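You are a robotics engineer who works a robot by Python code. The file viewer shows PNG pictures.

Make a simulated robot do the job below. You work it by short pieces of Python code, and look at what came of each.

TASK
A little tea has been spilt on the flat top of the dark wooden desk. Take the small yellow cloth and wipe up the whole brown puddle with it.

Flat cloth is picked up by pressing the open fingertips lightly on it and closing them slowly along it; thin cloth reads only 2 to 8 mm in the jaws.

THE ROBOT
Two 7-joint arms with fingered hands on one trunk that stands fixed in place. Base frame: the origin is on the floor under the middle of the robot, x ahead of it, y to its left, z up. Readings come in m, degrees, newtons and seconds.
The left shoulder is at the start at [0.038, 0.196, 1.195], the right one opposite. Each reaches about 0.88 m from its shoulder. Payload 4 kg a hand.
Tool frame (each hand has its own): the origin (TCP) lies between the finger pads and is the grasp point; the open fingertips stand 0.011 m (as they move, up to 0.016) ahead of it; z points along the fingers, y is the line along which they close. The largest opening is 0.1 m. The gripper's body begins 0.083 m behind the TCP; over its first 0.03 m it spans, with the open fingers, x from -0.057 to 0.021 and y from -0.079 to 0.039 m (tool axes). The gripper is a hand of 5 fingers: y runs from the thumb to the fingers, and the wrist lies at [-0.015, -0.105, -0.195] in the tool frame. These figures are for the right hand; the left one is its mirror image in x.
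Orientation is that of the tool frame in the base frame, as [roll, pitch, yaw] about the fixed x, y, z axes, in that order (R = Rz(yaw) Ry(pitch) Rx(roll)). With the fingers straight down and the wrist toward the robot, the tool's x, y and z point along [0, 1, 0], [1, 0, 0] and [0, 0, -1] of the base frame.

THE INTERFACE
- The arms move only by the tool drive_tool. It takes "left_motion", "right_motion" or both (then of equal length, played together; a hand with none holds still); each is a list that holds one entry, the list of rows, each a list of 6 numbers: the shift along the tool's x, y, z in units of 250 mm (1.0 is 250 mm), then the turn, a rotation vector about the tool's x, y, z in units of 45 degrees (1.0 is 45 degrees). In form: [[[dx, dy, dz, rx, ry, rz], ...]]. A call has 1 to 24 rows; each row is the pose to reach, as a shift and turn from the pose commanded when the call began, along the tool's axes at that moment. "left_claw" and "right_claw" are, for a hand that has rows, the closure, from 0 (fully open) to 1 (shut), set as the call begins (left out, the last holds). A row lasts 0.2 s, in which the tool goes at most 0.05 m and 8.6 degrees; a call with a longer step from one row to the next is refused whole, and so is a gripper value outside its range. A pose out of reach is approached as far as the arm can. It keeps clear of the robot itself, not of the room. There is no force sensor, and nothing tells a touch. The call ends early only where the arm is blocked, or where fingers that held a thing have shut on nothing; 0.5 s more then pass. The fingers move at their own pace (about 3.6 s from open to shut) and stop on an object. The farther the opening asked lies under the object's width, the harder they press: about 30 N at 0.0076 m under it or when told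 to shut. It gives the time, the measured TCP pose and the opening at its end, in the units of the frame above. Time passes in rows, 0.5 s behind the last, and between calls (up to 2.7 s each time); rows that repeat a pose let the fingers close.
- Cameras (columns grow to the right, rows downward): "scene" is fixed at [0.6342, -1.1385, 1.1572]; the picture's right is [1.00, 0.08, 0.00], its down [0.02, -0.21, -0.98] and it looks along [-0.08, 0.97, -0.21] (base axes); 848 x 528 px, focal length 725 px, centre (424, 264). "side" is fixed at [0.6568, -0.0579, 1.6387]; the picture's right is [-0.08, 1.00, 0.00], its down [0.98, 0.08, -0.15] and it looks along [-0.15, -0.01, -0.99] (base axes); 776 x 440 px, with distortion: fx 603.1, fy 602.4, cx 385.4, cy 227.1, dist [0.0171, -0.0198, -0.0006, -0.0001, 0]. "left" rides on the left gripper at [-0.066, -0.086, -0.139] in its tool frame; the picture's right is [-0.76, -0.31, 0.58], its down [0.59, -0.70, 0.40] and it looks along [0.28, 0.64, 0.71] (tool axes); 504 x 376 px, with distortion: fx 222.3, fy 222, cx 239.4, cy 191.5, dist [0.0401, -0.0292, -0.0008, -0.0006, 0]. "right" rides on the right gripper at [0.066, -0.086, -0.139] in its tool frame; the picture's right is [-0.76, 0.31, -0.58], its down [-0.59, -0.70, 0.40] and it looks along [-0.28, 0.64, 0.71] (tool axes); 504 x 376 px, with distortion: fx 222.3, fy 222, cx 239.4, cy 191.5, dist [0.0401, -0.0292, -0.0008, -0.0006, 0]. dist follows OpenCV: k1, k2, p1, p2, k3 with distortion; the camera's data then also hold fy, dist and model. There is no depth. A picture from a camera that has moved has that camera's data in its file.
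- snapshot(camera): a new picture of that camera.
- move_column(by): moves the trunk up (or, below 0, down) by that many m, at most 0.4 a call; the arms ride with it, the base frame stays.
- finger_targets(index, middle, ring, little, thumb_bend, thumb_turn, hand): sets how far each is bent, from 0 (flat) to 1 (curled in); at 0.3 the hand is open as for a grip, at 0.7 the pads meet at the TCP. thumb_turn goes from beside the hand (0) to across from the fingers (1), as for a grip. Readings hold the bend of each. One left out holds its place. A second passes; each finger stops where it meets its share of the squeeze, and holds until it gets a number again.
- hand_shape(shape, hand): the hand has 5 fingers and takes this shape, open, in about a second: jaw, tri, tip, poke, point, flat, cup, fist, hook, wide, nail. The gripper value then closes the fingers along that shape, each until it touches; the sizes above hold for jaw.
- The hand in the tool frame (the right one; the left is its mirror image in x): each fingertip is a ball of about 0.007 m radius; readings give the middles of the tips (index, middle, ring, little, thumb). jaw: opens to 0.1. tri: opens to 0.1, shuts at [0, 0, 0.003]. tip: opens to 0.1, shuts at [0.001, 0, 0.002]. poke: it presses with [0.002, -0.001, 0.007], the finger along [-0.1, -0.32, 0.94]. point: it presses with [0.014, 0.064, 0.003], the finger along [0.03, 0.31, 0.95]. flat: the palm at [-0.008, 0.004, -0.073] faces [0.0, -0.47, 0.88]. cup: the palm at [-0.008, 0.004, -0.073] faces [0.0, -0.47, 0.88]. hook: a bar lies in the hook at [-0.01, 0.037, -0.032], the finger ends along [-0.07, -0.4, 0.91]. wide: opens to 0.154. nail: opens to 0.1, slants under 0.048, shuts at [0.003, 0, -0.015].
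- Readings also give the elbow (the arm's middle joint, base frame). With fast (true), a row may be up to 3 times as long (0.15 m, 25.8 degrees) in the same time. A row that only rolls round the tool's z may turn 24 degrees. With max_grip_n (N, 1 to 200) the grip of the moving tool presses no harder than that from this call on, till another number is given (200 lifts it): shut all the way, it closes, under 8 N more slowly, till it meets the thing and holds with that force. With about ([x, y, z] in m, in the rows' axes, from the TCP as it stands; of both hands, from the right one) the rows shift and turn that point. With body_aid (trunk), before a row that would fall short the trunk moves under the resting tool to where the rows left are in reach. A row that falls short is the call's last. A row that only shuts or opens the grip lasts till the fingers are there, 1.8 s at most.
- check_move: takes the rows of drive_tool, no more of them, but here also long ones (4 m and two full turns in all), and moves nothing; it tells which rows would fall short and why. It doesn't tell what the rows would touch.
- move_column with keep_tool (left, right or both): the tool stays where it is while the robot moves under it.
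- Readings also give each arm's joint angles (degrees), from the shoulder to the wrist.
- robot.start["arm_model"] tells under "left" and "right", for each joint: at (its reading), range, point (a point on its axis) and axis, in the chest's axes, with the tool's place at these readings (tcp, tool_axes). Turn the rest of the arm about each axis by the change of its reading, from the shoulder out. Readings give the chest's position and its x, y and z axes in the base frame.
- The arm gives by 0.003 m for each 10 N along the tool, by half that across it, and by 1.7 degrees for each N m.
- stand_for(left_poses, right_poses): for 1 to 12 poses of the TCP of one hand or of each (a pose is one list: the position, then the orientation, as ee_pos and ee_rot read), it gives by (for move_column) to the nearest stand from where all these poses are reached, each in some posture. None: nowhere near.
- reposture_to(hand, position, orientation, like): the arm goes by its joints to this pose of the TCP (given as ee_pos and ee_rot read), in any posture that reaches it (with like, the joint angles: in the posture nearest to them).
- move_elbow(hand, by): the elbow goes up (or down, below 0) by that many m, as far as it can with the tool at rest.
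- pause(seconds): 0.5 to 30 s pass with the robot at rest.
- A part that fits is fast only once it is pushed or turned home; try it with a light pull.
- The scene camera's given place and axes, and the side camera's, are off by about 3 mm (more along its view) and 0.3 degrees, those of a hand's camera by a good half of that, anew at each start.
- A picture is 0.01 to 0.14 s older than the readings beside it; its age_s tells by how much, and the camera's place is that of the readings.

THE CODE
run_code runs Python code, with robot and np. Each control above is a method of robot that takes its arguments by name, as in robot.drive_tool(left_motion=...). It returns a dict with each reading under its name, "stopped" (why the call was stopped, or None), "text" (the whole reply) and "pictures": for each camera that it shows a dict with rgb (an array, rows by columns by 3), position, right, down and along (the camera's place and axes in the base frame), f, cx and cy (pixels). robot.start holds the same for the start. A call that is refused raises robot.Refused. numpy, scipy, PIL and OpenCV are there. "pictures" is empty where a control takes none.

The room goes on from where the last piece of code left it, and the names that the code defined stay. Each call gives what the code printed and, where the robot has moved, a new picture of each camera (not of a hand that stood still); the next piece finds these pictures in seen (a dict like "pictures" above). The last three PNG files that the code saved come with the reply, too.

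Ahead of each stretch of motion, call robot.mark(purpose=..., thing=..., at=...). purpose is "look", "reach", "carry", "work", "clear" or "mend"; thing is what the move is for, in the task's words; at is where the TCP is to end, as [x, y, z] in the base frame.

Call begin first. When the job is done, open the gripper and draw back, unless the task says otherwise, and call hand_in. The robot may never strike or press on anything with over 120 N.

Request:
begin()

```text
The code runs in /workdir/runs/start0.
time_s: 0.0
left_ee_pos: [0.4625, 0.1669, 0.9719]
left_ee_rot: [180.0, 0.0, 90.0]
left_grip_width: 0.0998
left_shape: jaw
left_bend: [0.3, 0.3, 0.3, 0.3, 0.3, 0.98]
left_fingertips: [[-0.0064, 0.0549, -0.0001], [0.0106, 0.0577, 0.0035], [0.0277, 0.0578, -0.001], [0.0431, 0.0525, -0.0207], [-0.0007, -0.0579, 0.0032]]
left_joint angles: [29.7, 21.1, -14.9, 132.9, 18.9, -115.2, 27.7]
left_elbow: [0.2074, 0.3114, 0.9139]
right_ee_pos: [0.5131, -0.3426, 0.9428]
right_ee_rot: [180.0, -0.1, 89.9]
right_grip_width: 0.0997
right_shape: jaw
right_bend: [0.3, 0.3, 0.3, 0.3, 0.3, 0.98]
right_fingertips: [[0.0066, 0.0552, 0.0001], [-0.0108, 0.0563, 0.0046], [-0.0279, 0.0564, -0.0004], [-0.0429, 0.0535, -0.0208], [0.0003, -0.0583, 0.0037]]
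right_joint angles: [31.1, 65.8, -24.2, 114.7, 52.3, -72.4, 34.0]
right_elbow: [0.1331, -0.5009, 1.0754]
trunk travel left (down, up): [-0.393, 0.354]
chest position: [0.0181, -0.0007, 1.1969]
chest axes: [[0.9981, -0.0002, -0.0617], [0.0002, 1.0, 0.0001], [0.0617, -0.0001, 0.9981]]
at 0 s; pictures: scene, right, left, side
```

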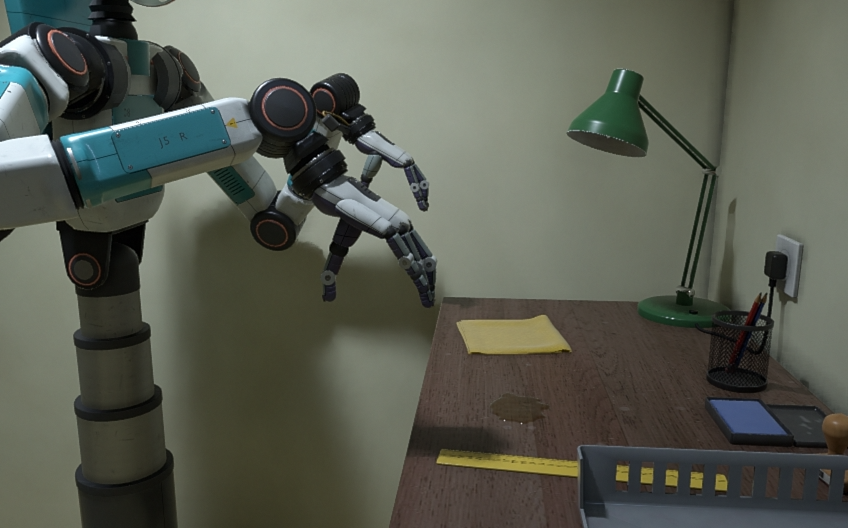

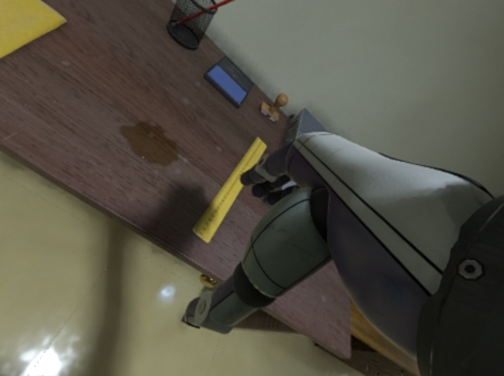

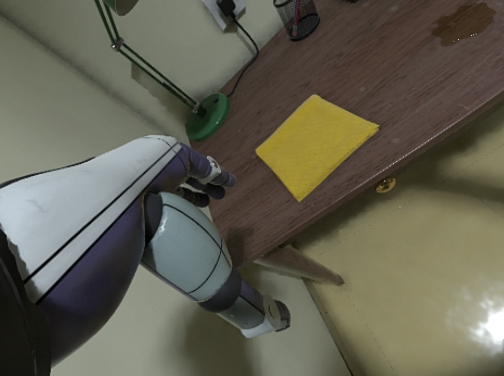

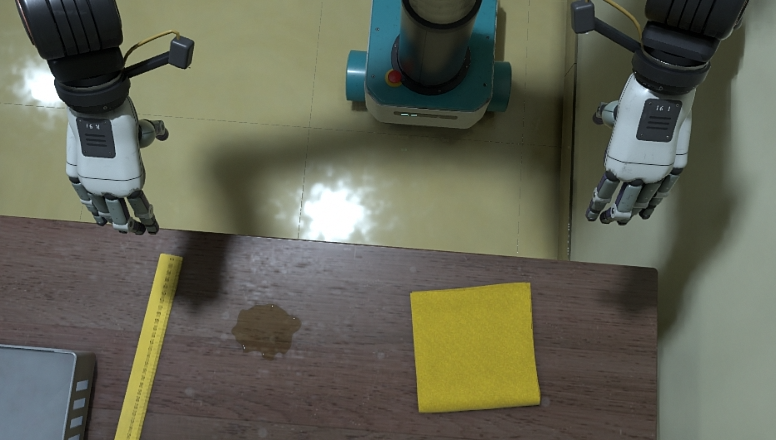

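```python
import numpy as np, cv2
from PIL import Image
S=robot.start
print(S.keys())
for k,p in S['pictures'].items():
    print(k,{a:(b if a!='rgb' else b.shape) for a,b in p.items()})
print(S['arm_model'])
def save(p,name,box=None,s=3):
    im=Image.fromarray(p['rgb'])
    if box: im=im.crop(box)
    im=im.resize((int(im.width*s),int(im.height*s)),Image.LANCZOS); im.save(name)
P=S['pictures']
save(P['side'],'a.png',(200,230,600,440),3)
save(P['scene'],'b.png',(400,280,680,480),4)
save(P['left'],'c.png',(220,0,504,230),4)
```

```text
dict_keys(['stopped', 'text', 'time_s', 'left_ee_pos', 'left_ee_rot', 'left_grip_width', 'left_shape', 'left_bend', 'left_fingertips', 'left_joint angles', 'left_elbow', 'right_ee_pos', 'right_ee_rot', 'right_grip_width', 'right_shape', 'right_bend', 'right_fingertips', 'right_joint angles', 'right_elbow', 'trunk travel left (down, up)', 'chest position', 'chest axes', 'pictures', 'arm_model'])
scene {'position': array([ 0.6342, -1.1385,  1.1572]), 'right': array([0.9965, 0.0832, 0.    ]), 'down': array([ 0.0178, -0.2129, -0.9769]), 'along': array([-0.0813,  0.9735, -0.2137]), 'f': 725.3, 'cx': 424.0, 'cy': 264.0, 'age_s': 0.022, 'rgb': (528, 848, 3)}
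right {'position': array([ 0.4279, -0.2779,  1.082 ]), 'right': array([ 0.3079, -0.7567,  0.5767]), 'down': array([-0.7031, -0.5893, -0.3978]), 'along': array([ 0.6409, -0.283 , -0.7135]), 'f': 222.3, 'cx': 239.4, 'cy': 191.5, 'fy': 222.0, 'dist': array([ 0.0401, -0.0292, -0.0008, -0.0006,  0.    ]), 'model': 'radial', 'age_s': 0.023, 'rgb': (376, 504, 3)}
left {'position': array([0.3771, 0.1015, 1.1099]), 'right': array([-0.307 , -0.7576, -0.576 ]), 'down': array([-0.7041,  0.588 , -0.3981]), 'along': array([ 0.6403,  0.2833, -0.714 ]), 'f': 222.3, 'cx': 239.4, 'cy': 191.5, 'fy': 222.0, 'dist': array([ 0.0401, -0.0292, -0.0008, -0.0006,  0.    ]), 'model': 'radial', 'age_s': 0.032, 'rgb': (376, 504, 3)}
side {'position': array([ 0.6568, -0.0579,  1.6387]), 'right': array([-0.0816,  0.9967,  0.    ]), 'down': array([ 0.9849,  0.0806, -0.1532]), 'along': array([-0.1527, -0.0125, -0.9882]), 'f': 603.1, 'cx': 385.4, 'cy': 227.1, 'fy': 602.4, 'dist': array([ 0.0171, -0.0198, -0.0006, -0.0001,  0.    ]), 'model': 'radial', 'age_s': 0.041, 'rgb': (440, 776, 3)}
{'left': {'at': [29.74, 21.1, -14.89, 132.91, 18.94, -115.16, 27.7], 'range': [[-66.0, 170.0], [-23.0, 147.0], [-147.0, 147.0], [2.0, 144.0], [-164.0, 164.0], [-115.0, 115.0], [-172.0, 172.0]], 'point': [[0.0195, 0.1253, 0.0003], [0.0195, 0.1963, 0.0003], [0.0672, 0.2333, -0.0831], [0.2054, 0.3125, -0.2656], [0.2678, 0.2729, -0.1898], [0.3395, 0.1823, -0.008], [0.3752, 0.1823, -0.0498]], 'axis': [[0.0, -1.0, 0.0001], [0.8681, 0.0, 0.4963], [-0.463, -0.3599, 0.81], [-0.0504, -0.9017, -0.4295], [-0.3329, 0.4206, -0.8439], [-0.3533, -0.8854, -0.3019], [-0.6498, 0.0001, 0.7601]], 'slides': [False, False, False, False, False, False, False], 'tcp': [0.4565, 0.1673, -0.1961], 'tool_axes': [[0.0001, 1.0, -0.0001], [0.9981, -0.0001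, 0.0615], [0.0615, -0.0001, -0.9981]]}, 'right': {'at': [31.07, 65.84, -24.16, 114.69, 52.28, -72.44, 33.99], 'range': [[-66.0, 170.0], [-23.0, 147.0], [-147.0, 147.0], [2.0, 144.0], [-164.0, 164.0], [-115.0, 115.0], [-172.0, 172.0]], 'point': [[0.0195, -0.1251, 0.0003], [0.0195, -0.1961, 0.0003], [0.0413, -0.29, -0.0358], [0.1217, -0.5042, -0.1154], [0.2207, -0.4732, -0.0943], [0.3924, -0.3583, -0.0332], [0.4281, -0.3583, -0.075]], 'axis': [[0.0, -1.0, 0.0001], [-0.8563, 0.0, -0.5164], [0.2113, -0.9125, -0.3504], [-0.0794, -0.3733, 0.9243], [0.7968, 0.5333, 0.2839], [0.4252, -0.8288, 0.3637], [0.6497, -0.0003, -0.7602]], 'slides': [False, False, False, False, False, False, False], 'tcp': [0.5093, -0.3434, -0.2213], 'tool_axes': [[-0.0002, 1.0, -0.0006], [0.9981, 0.0002, 0.0614], [0.0614, -0.0006, -0.9981]]}}
at 0 s; pictures: a.png, b.png, c.png
```

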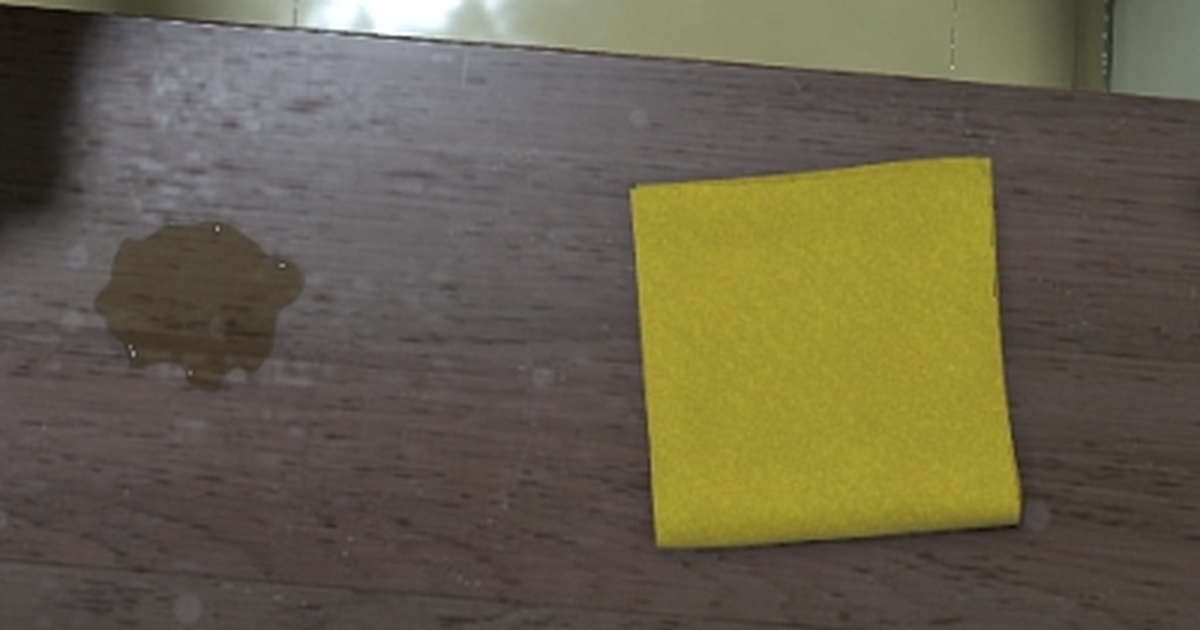

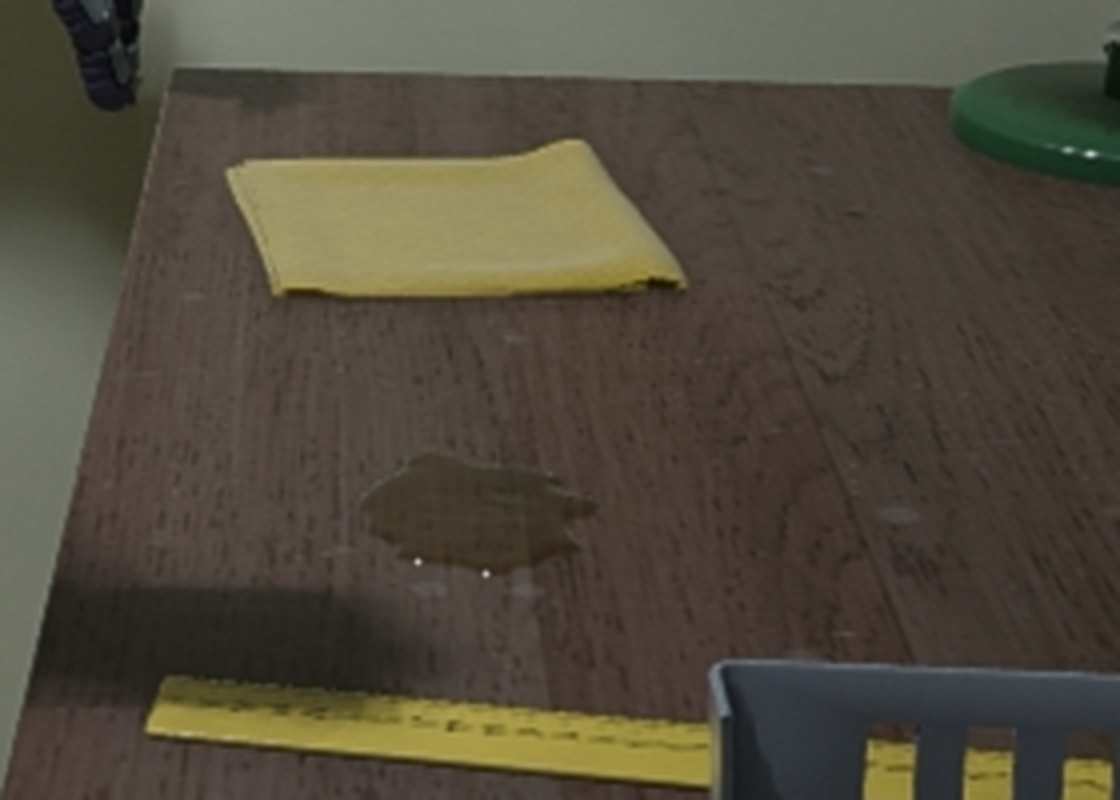

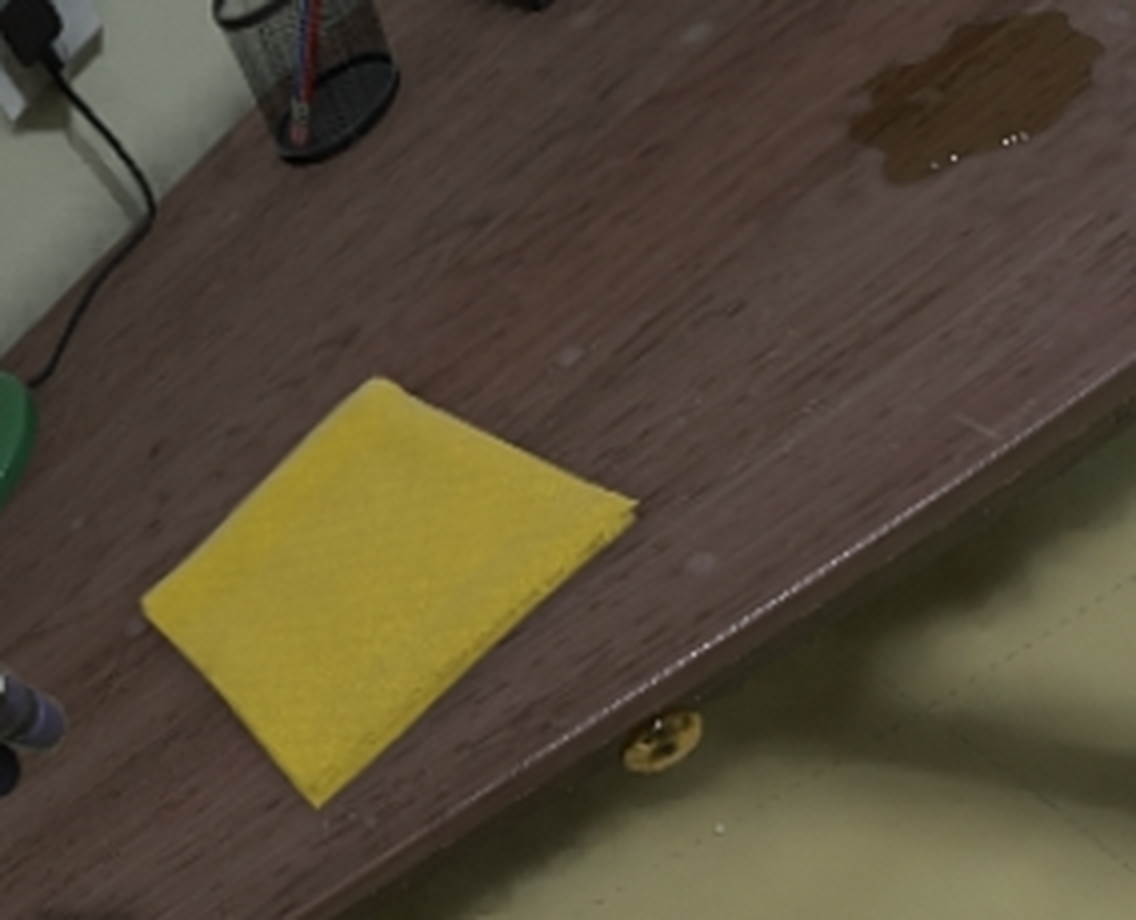

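```python
def ray(p,u,v):
    fy=p.get('fy',p['f'])
    K=np.array([[p['f'],0,p['cx']],[0,fy,p['cy']],[0,0,1.]])
    d=p.get('dist',np.zeros(5))
    x,y=cv2.undistortPoints(np.array([[[u,v]]],float),K,np.array(d,float))[0,0]
    r=x*p['right']+y*p['down']+p['along']
    return np.array(p['position']),r/np.linalg.norm(r)
def tri(obs):
    A=np.zeros((3,3));b=np.zeros(3);R=[]
    for p,u,v in obs:
        o,d=ray(p,u,v);M=np.eye(3)-np.outer(d,d);A+=M;b+=M@o;R.append((o,M))
    X=np.linalg.solve(A,b)
    return X.round(4),[round(float(np.linalg.norm(M@(X-o))),4) for o,M in R]
def onz(p,u,v,z):
    o,d=ray(p,u,v);return (o+d*(z-o[2])/d[2])
def proj(p,X):
    X=np.atleast_2d(X)-p['position']
    c=np.stack([X@p['right'],X@p['down'],X@p['along']],1)
    K=np.array([[p['f'],0,p['cx']],[0,p.get('fy',p['f']),p['cy']],[0,0,1.]])
    return cv2.projectPoints(c,np.zeros(3),np.zeros(3),K,np.array(p.get('dist',np.zeros(5)),float))[0][:,0]
sd=lambda x,y:(P['side'],200+(x+.5)/3-.5,230+(y+.5)/3-.5)
sc=lambda x,y:(P['scene'],400+(x+.5)/4-.5,280+(y+.5)/4-.5)
lf=lambda x,y:(P['left'],220+(x+.5)/4-.5,(y+.5)/4-.5)
print('near right',tri([sd(632,188),sc(276,293),lf(637,505)]))
print('near left',tri([sd(990,158),sc(230,168),lf(318,808)]))
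print('far right',tri([sd(657,547),sc(686,287),lf(380,377)]))
print('far left',tri([sd(1020,523),sc(582,141),lf(142,603)]))
print('spot',tri([sd(542,377),sc(514,338),lf(570,356)]))
print('spot2',tri([sd(639,118),sc(193,296),lf(701,563)]))
print('spot3',tri([sd(188,607),sc(898,514),lf(695,33)]))
print('corner',tri([(P['side'],657,268),sc(175,69)]))
print('ruler',tri([(P['side'],160.5,253.5),sc(148,734),(P['right'],208,243)]))
save(P['right'],'a.png',(0,0,300,260),4)
save(P['side'],'b.png',None,2)
save(P['scene'],'c.png',None,2)
```

```text
near right (array([ 0.6132, -0.0262,  0.7675]), [0.001, 0.0004, 0.0013])
near left (array([0.5853, 0.1445, 0.766 ]), [0.0006, 0.0035, 0.0038])
far right (array([ 0.7778, -0.0032,  0.7654]), [0.0022, 0.0021, 0.0038])
far left (array([0.75  , 0.1629, 0.7765]), [0.0031, 0.0029, 0.0046])
spot (array([ 0.7055, -0.0616,  0.7633]), [0.0008, 0.0016, 0.0022])
spot2 (array([ 0.5788, -0.0247,  0.7639]), [0.001, 0.0015, 0.0024])
spot3 (array([ 0.8239, -0.2169,  0.7628]), [0.0006, 0.0009, 0.001])
corner (array([0.5511, 0.3273, 0.7659]), [0.0014, 0.0014])
ruler (array([ 0.5859, -0.3911,  0.7634]), [0.0016, 0.0007, 0.0017])
at 0 s; pictures: a.png, b.png, c.png
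```

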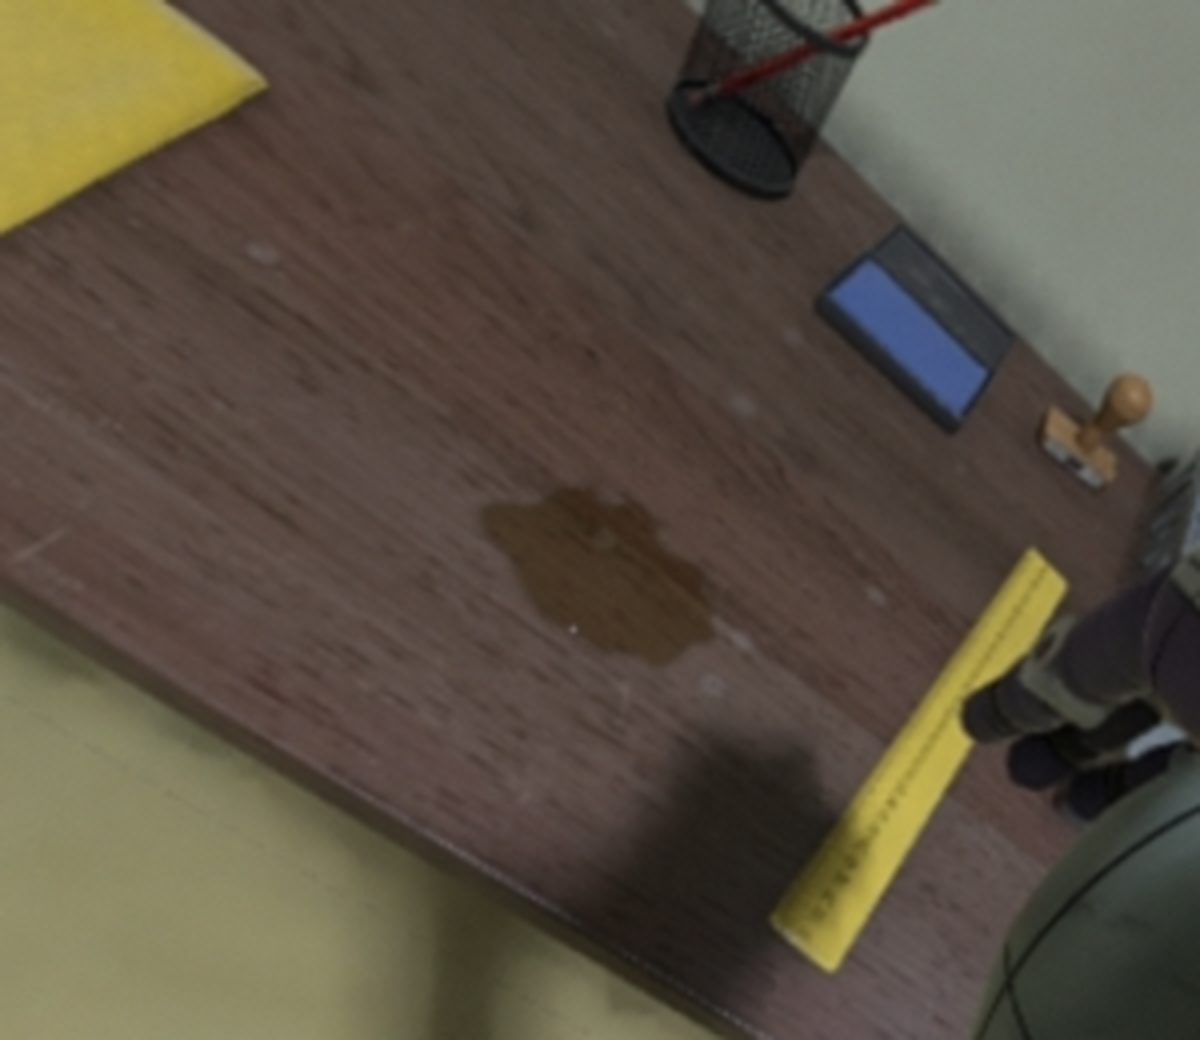

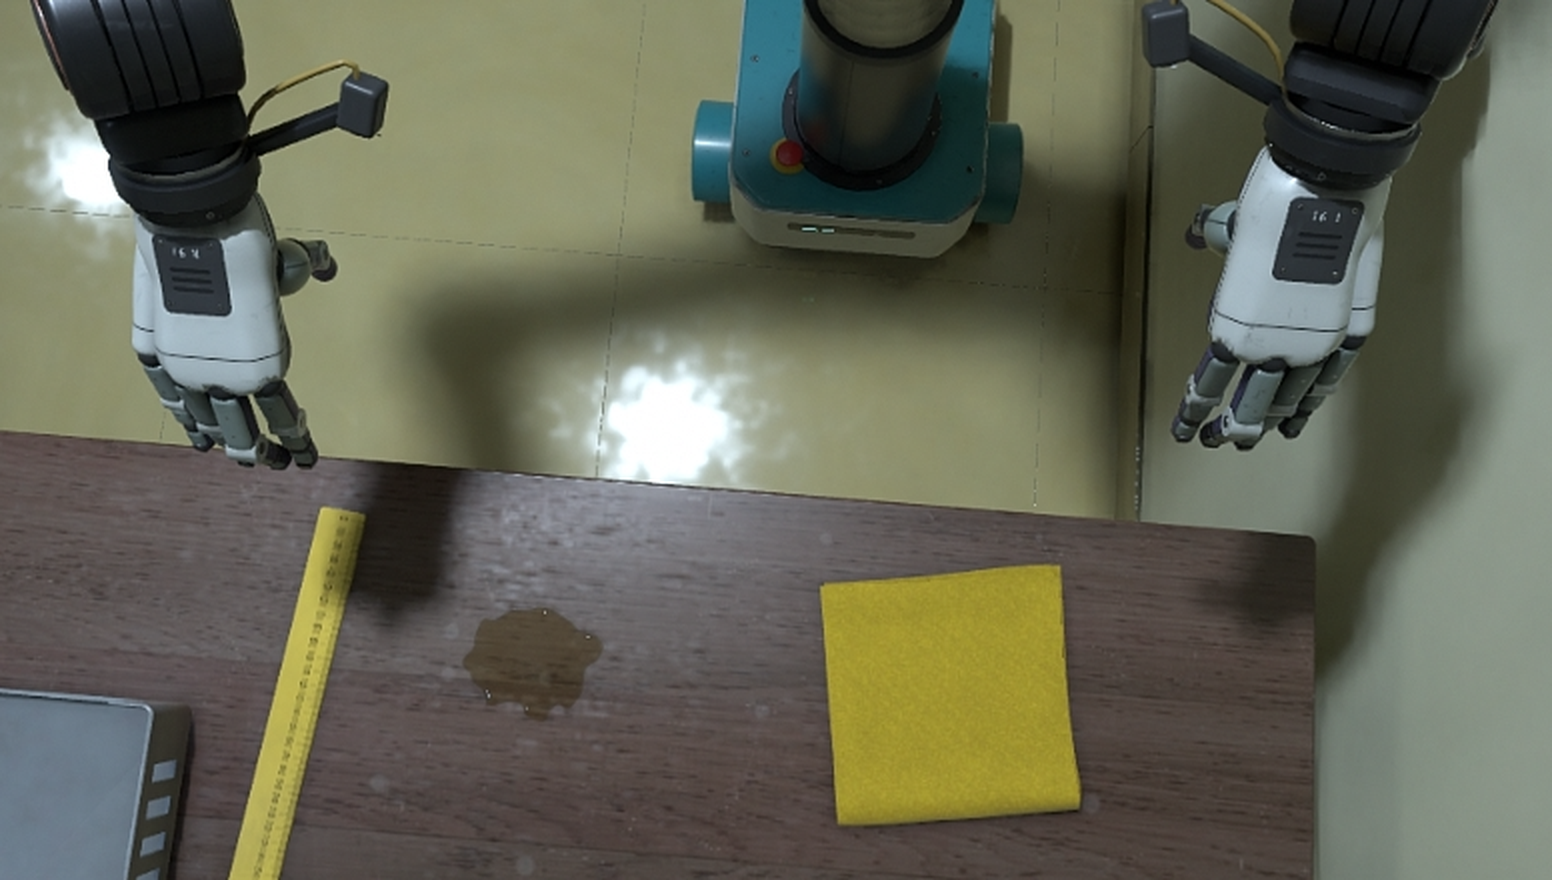

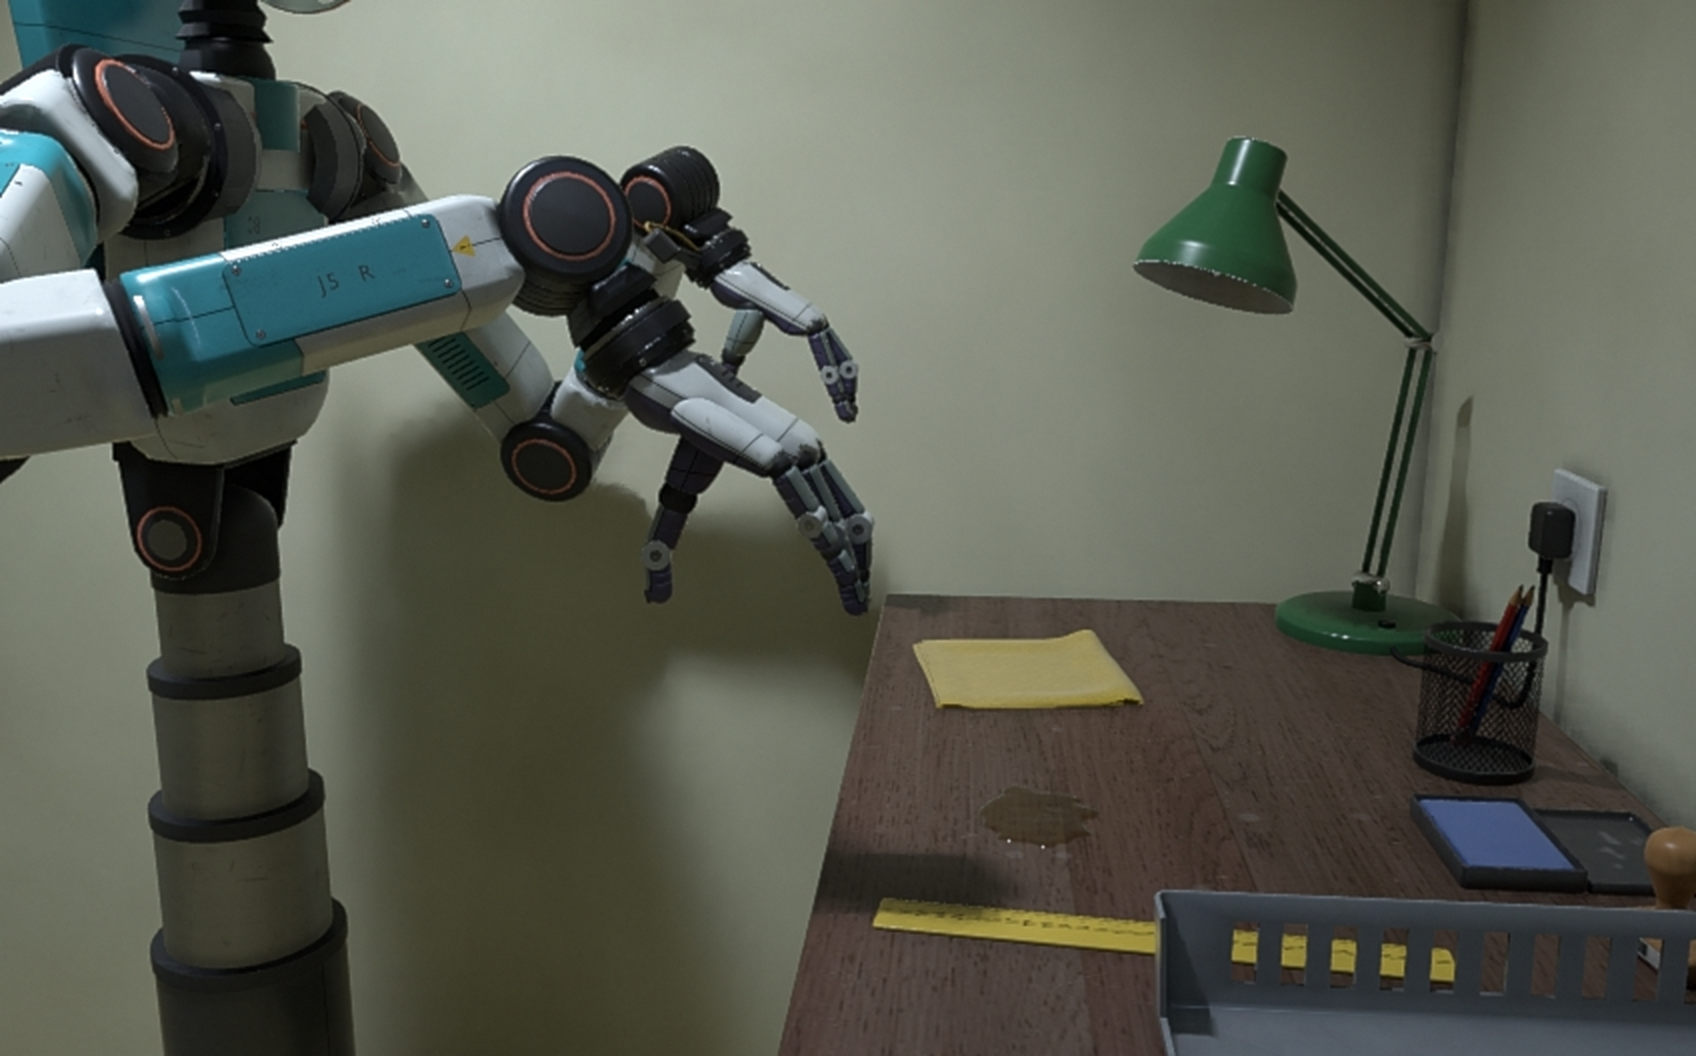

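```python
rt=lambda x,y:(P['right'],(x+.5)/4-.5,(y+.5)/4-.5)
print('spot',tri([sd(542,377),sc(514,338),lf(570,356),rt(262,253)]), tri([lf(570,356),rt(262,253)]))
print('spot3',tri([sd(188,607),sc(898,514),lf(695,33),rt(743,405)]), tri([lf(695,33),rt(743,405)]))
Z=0.763
for n,(x,y) in dict(l=(304,280),r=(95,302),near=(200,222),far=(205,390),c=(195,300),a=(130,365),b=(125,240)).items():
    print(n,onz(*sd(x,y),Z).round(4))
for uv in [(183,257),(160,253),(139,439),(115,439),(95,355),(0,216),(300,239),(657,268),(657,439)]:
    print(uv,onz(P['side'],*uv,Z).round(4))
print('lamp',tri([(P['scene'],685,308),(P['left'],207,116)]))
for h in ['left','right']:
  for yaw in [60,75,90,100,120]:
    poses=[[0.68,0.07,0.775,180,0,yaw],[0.68,0.07,0.9,180,0,yaw],[0.68,-0.15,0.78,180,0,yaw],[0.68,-0.28,0.78,180,0,yaw],[0.72,-0.27,0.78,180,0,yaw]]
    r=robot.stand_for(**{h+'_poses':poses}); print(h,yaw,r['text'])
```

```text
spot (array([ 0.7049, -0.0608,  0.7632]), [0.0013, 0.002, 0.0021, 0.0021]) (array([ 0.7012, -0.061 ,  0.765 ]), [0.0001, 0.0001])
spot3 (array([ 0.8235, -0.2159,  0.7624]), [0.0006, 0.0014, 0.0015, 0.0023]) (array([ 0.8189, -0.2147,  0.7651]), [0.0005, 0.0005])
l [ 0.6702 -0.1782  0.763 ]
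r [ 0.6885 -0.2763  0.763 ]
near [ 0.6468 -0.2307  0.763 ]
far [ 0.7251 -0.2195  0.763 ]
c [ 0.6837 -0.229   0.763 ]
a [ 0.7164 -0.2562  0.763 ]
b [ 0.6582 -0.2655  0.763 ]
(183, 257) [ 0.5895 -0.359   0.763 ]
(160, 253) [ 0.5864 -0.3931  0.763 ]
(139, 439) [ 0.8469 -0.3858  0.763 ]
(115, 439) [ 0.8495 -0.419   0.763 ]
(95, 355) [ 0.7384 -0.4645  0.763 ]
(0, 216) [ 0.5514 -0.6341  0.763 ]
(300, 239) [ 0.5493 -0.1922  0.763 ]
(657, 268) [0.5493 0.3286 0.763 ]
(657, 439) [0.7881 0.3315 0.763 ]
lamp (array([1.018 , 0.2365, 0.7725]), [0.0063, 0.0063])
left 60 by: None
left 75 by: None
left 90 by: None
left 100 by: None
left 120 by: None
right 60 by: -0.3
right 75 by: -0.3
right 90 by: -0.3
right 100 by: -0.3
right 120 by: -0.3
at 0 s; pictures: scene, side
```

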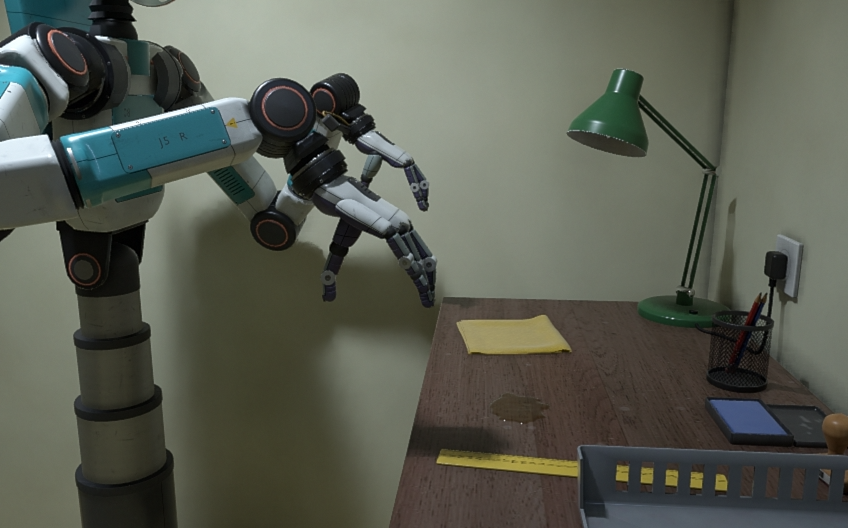

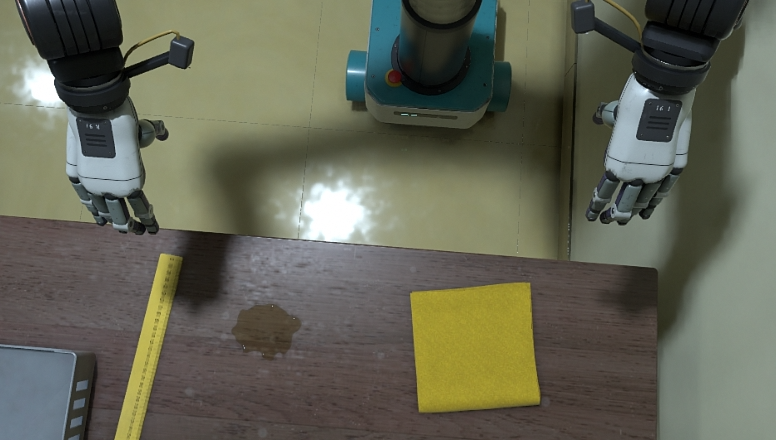

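```python
from scipy.spatial.transform import Rotation as Ro, Slerp
def Rm(rpy): return Ro.from_euler('xyz',rpy,degrees=True)
cmd={'right':(np.array(S['right_ee_pos']),Rm([180,0,90])),'left':(np.array(S['left_ee_pos']),Rm([180,0,90]))}
def rows_for(h,poses):
    p0,R0=cmd[h];out=[]
    for p,R in poses:
        d=R0.inv().apply(np.array(p)-p0)/0.25
        w=(R0.inv()*R).as_rotvec(degrees=True)/45
        out.append([float(a) for a in list(d)+list(w)])
    return [out]
for yaw in [90,100,110]:
    R=Rm([180,0,yaw])
    poses=[([0.6,-0.13,0.9],R),([0.675,0.07,0.84],R),([0.675,0.07,0.775],R),([0.675,0.07,0.85],R),([0.68,-0.12,0.80],R),([0.68,-0.28,0.777],R),([0.72,-0.28,0.777],R),([0.72,-0.15,0.777],R)]
    r=robot.check_move(right_motion=rows_for('right',poses)); print(yaw,r['text'])
for ps in [[0.675,0.07,0.775,180,0,100],[0.66,0.06,0.775,180,0,100],[0.65,0.04,0.775,180,0,100],[0.68,-0.23,0.775,180,0,100],[0.72,-0.23,0.775,180,0,90],[0.70,-0.23,0.775,180,0,90]]:
    print(ps,robot.stand_for(right_poses=[ps])['text'])
```

```text
90 every row is in reach
right fingertips at the last pose, as now bent (base frame): [[0.775, -0.145, 0.778], [0.777, -0.162, 0.774], [0.777, -0.179, 0.778], [0.773, -0.194, 0.799], [0.662, -0.151, 0.775]]
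100 every row is in reach
right fingertips at the last pose, as now bent (base frame): [[0.773, -0.135, 0.778], [0.778, -0.152, 0.774], [0.781, -0.169, 0.778], [0.78, -0.184, 0.799], [0.663, -0.161, 0.775]]
110 every row is in reach
right fingertips at the last pose, as now bent (base frame): [[0.77, -0.126, 0.778], [0.778, -0.142, 0.774], [0.783, -0.158, 0.778], [0.785, -0.173, 0.799], [0.666, -0.171, 0.775]]
[0.675, 0.07, 0.775, 180, 0, 100] by: -0.3
[0.66, 0.06, 0.775, 180, 0, 100] by: -0.2
[0.65, 0.04, 0.775, 180, 0, 100] by: -0.2
[0.68, -0.23, 0.775, 180, 0, 100] by: -0.2
[0.72, -0.23, 0.775, 180, 0, 90] by: -0.2
[0.7, -0.23, 0.775, 180, 0, 90] by: -0.2
at 0 s; pictures: scene, side
```

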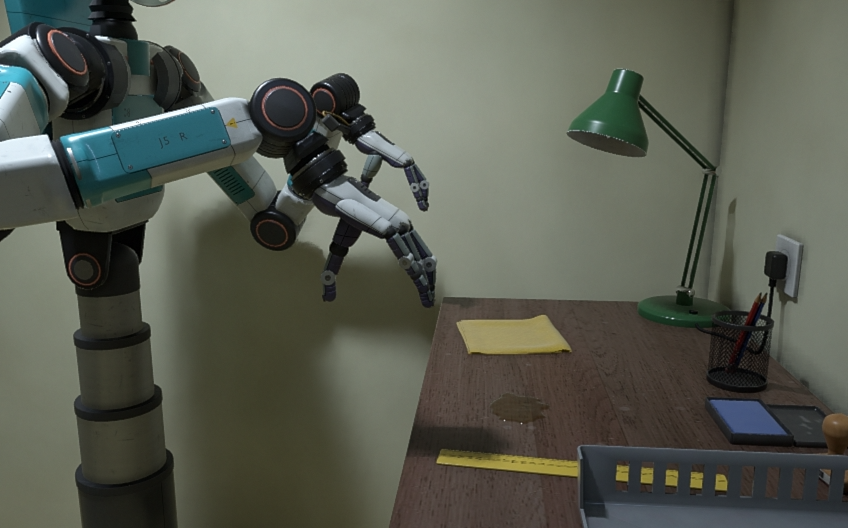

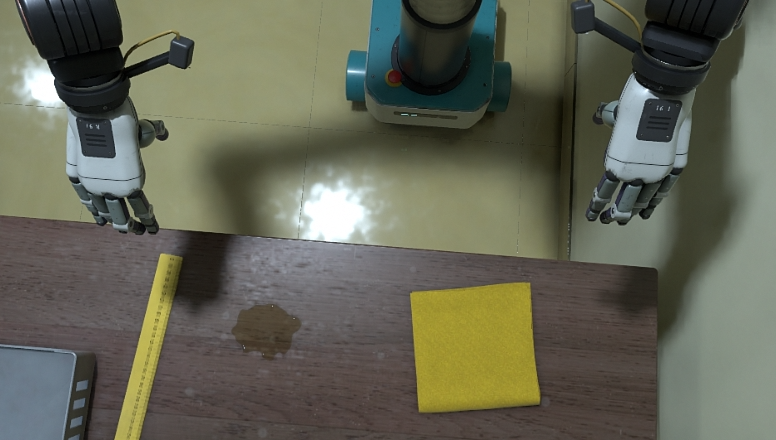

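```python
def go(poses,claw=None,h='right',**kw):
    a={h+'_motion':rows_for(h,poses)}
    if claw is not None: a[h+'_claw']=claw
    r=robot.drive_tool(**a,**kw)
    cmd[h]=(np.array(poses[-1][0],float),poses[-1][1])
    print('stopped',r['stopped'],'t',r['time_s'],'cmd',np.round(cmd[h][0],4),'pos',r[h+'_ee_pos'],r[h+'_ee_rot'],'w',r[h+'_grip_width'])
    print('  tips',r[h+'_fingertips'],r[h+'_bend'])
    if r['stopped']: print(r['text'])
    return r
def bez(ctrl,n,R0,R1):
    ctrl=np.array(ctrl,float)
    from math import comb
    k=len(ctrl)-1;t=np.linspace(0,1,400)[:,None]
    C=sum(comb(k,i)*t**i*(1-t)**(k-i)*ctrl[i] for i in range(k+1))
    L=np.r_[0,np.cumsum(np.linalg.norm(np.diff(C,axis=0),axis=1))]
    u=np.arange(1,n+1)/n;s=3*u**2-2*u**3
    sl=Slerp([0,1],Ro.concatenate([R0,R1]))
    return [(np.array([np.interp(a*L[-1],L,C[:,j]) for j in range(3)]),sl(min(a,1))) for a in s]
RG=Rm([180,0,99])
p0,R0=cmd['right']
path=bez([p0,[0.62,-0.2,0.93],[0.68,0.04,0.89],[0.68,0.058,0.805]],16,R0,RG)
print(robot.check_move(right_motion=rows_for('right',path))['text'])
robot.mark(purpose='reach',thing='small yellow cloth',at=[0.68,0.058,0.778])
r=go(path,claw=0.15)
print(r['text'])
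```

```text
every row is in reach
right fingertips at the last pose, as now bent (base frame): [[0.734, 0.072, 0.806], [0.738, 0.055, 0.802], [0.741, 0.038, 0.806], [0.739, 0.023, 0.827], [0.623, 0.048, 0.803]]
stopped None t 3.7 cmd [0.68  0.058 0.805] pos [0.6815, 0.0551, 0.805] [-179.7, 0.0, 99.2] w 0.0848
  tips [[0.006, 0.0488, 0.0024], [-0.011, 0.0491, 0.0038], [-0.0267, 0.0503, -0.0005], [-0.0435, 0.0493, -0.0176], [0.0006, -0.0498, 0.0032]] [0.36, 0.36, 0.36, 0.36, 0.36, 0.98]
time_s: 3.7
left_ee_pos: [0.4624, 0.1667, 0.972]
left_ee_rot: [180.0, 0.0, 90.0]
left_grip_width: 0.0998
left_shape: jaw
left_bend: [0.3, 0.3, 0.3, 0.3, 0.3, 0.98]
left_fingertips: [[-0.0064, 0.0549, -0.0001], [0.0106, 0.0577, 0.0035], [0.0277, 0.0578, -0.001], [0.0431, 0.0525, -0.0207], [-0.0007, -0.0579, 0.0032]]
left_joint angles: [29.8, 21.1, -14.9, 132.9, 18.9, -115.2, 27.7]
left_elbow: [0.2074, 0.3114, 0.9139]
right_ee_pos: [0.6815, 0.0551, 0.805]
right_ee_rot: [-179.7, 0.0, 99.2]
right_grip_width: 0.0848
right_shape: jaw
right_bend: [0.36, 0.36, 0.36, 0.36, 0.36, 0.98]
right_fingertips: [[0.006, 0.0488, 0.0024], [-0.011, 0.0491, 0.0038], [-0.0267, 0.0503, -0.0005], [-0.0435, 0.0493, -0.0176], [0.0006, -0.0498, 0.0032]]
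right_joint angles: [57.7, -0.4, -53.7, 54.0, 19.6, -61.9, 36.8]
right_elbow: [0.3266, -0.1691, 1.0097]
right joints allow a turn about the tool's z of: [50.0, -50.0]
trunk travel left (down, up): [-0.393, 0.354]
chest position: [0.0182, -0.0006, 1.1969]
chest axes: [[0.9981, -0.0001, -0.0617], [0.0001, 1.0, 0.0], [0.0617, 0.0, 0.9981]]
at 4 s; pictures: scene, right, side
```

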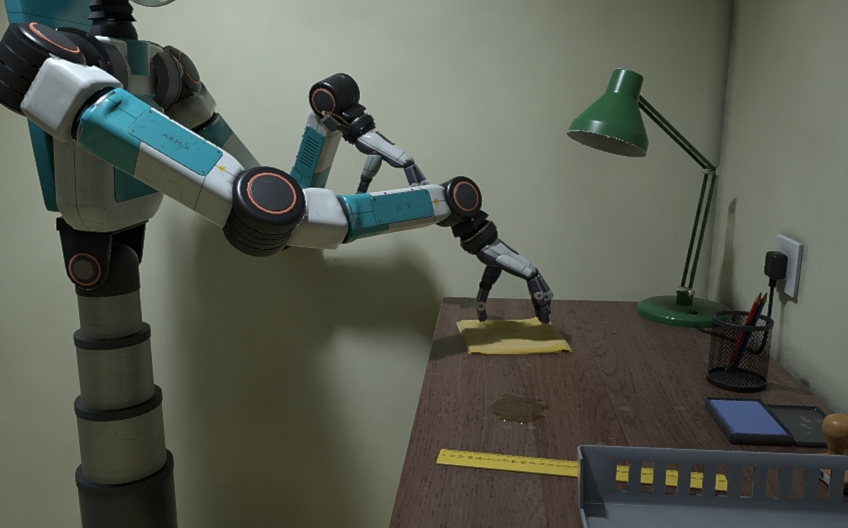

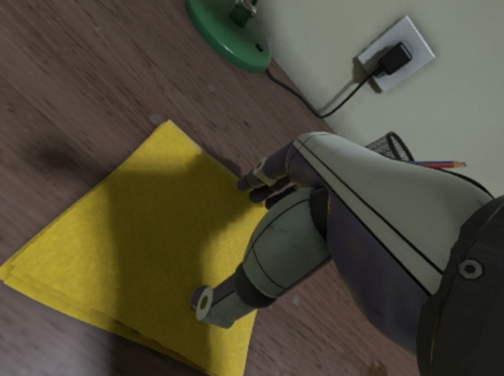

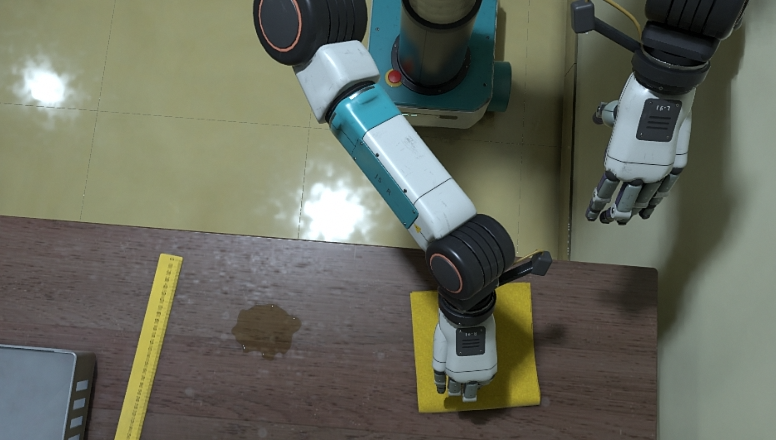

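```python
Q=dict(seen)
def tips(r,h='right'):
    return np.array(r[h+'_ee_pos'])+Rm(r[h+'_ee_rot']).apply(np.array(r[h+'_fingertips']))
T=tips(r);print(T.round(4));print(proj(Q['scene'],T).round(1))
def ann(p,name,box,s,pts):
    im=np.array(Image.fromarray(p['rgb']).crop(box).resize(((box[2]-box[0])*s,(box[3]-box[1])*s),Image.LANCZOS))
    for u,v in proj(p,np.array(pts,float)):
        cv2.circle(im,(int((u+.5-box[0])*s),int((v+.5-box[1])*s)),3,(255,0,0),-1)
    Image.fromarray(im).save(name)
ann(Q['scene'],'a.png',(440,270,600,380),8,np.r_[T,T-[0,0,0.007]])
ann(Q['right'],'b.png',(0,80,400,376),4,np.r_[T,[[0.705,-0.061,0.763],[0.5853,0.1445,0.766],[0.75,0.163,0.7765]]])
```

```text
[[0.7287 0.0688 0.8023]
 [0.7317 0.0521 0.8009]
 [0.7354 0.0368 0.8052]
 [0.7372 0.0201 0.8223]
 [0.6322 0.0477 0.8021]]
[[537.5 317.3]
 [540.  320.9]
 [543.  321.1]
 [545.2 314.1]
 [481.  319.6]]
at 4 s; pictures: a.png, b.png
```

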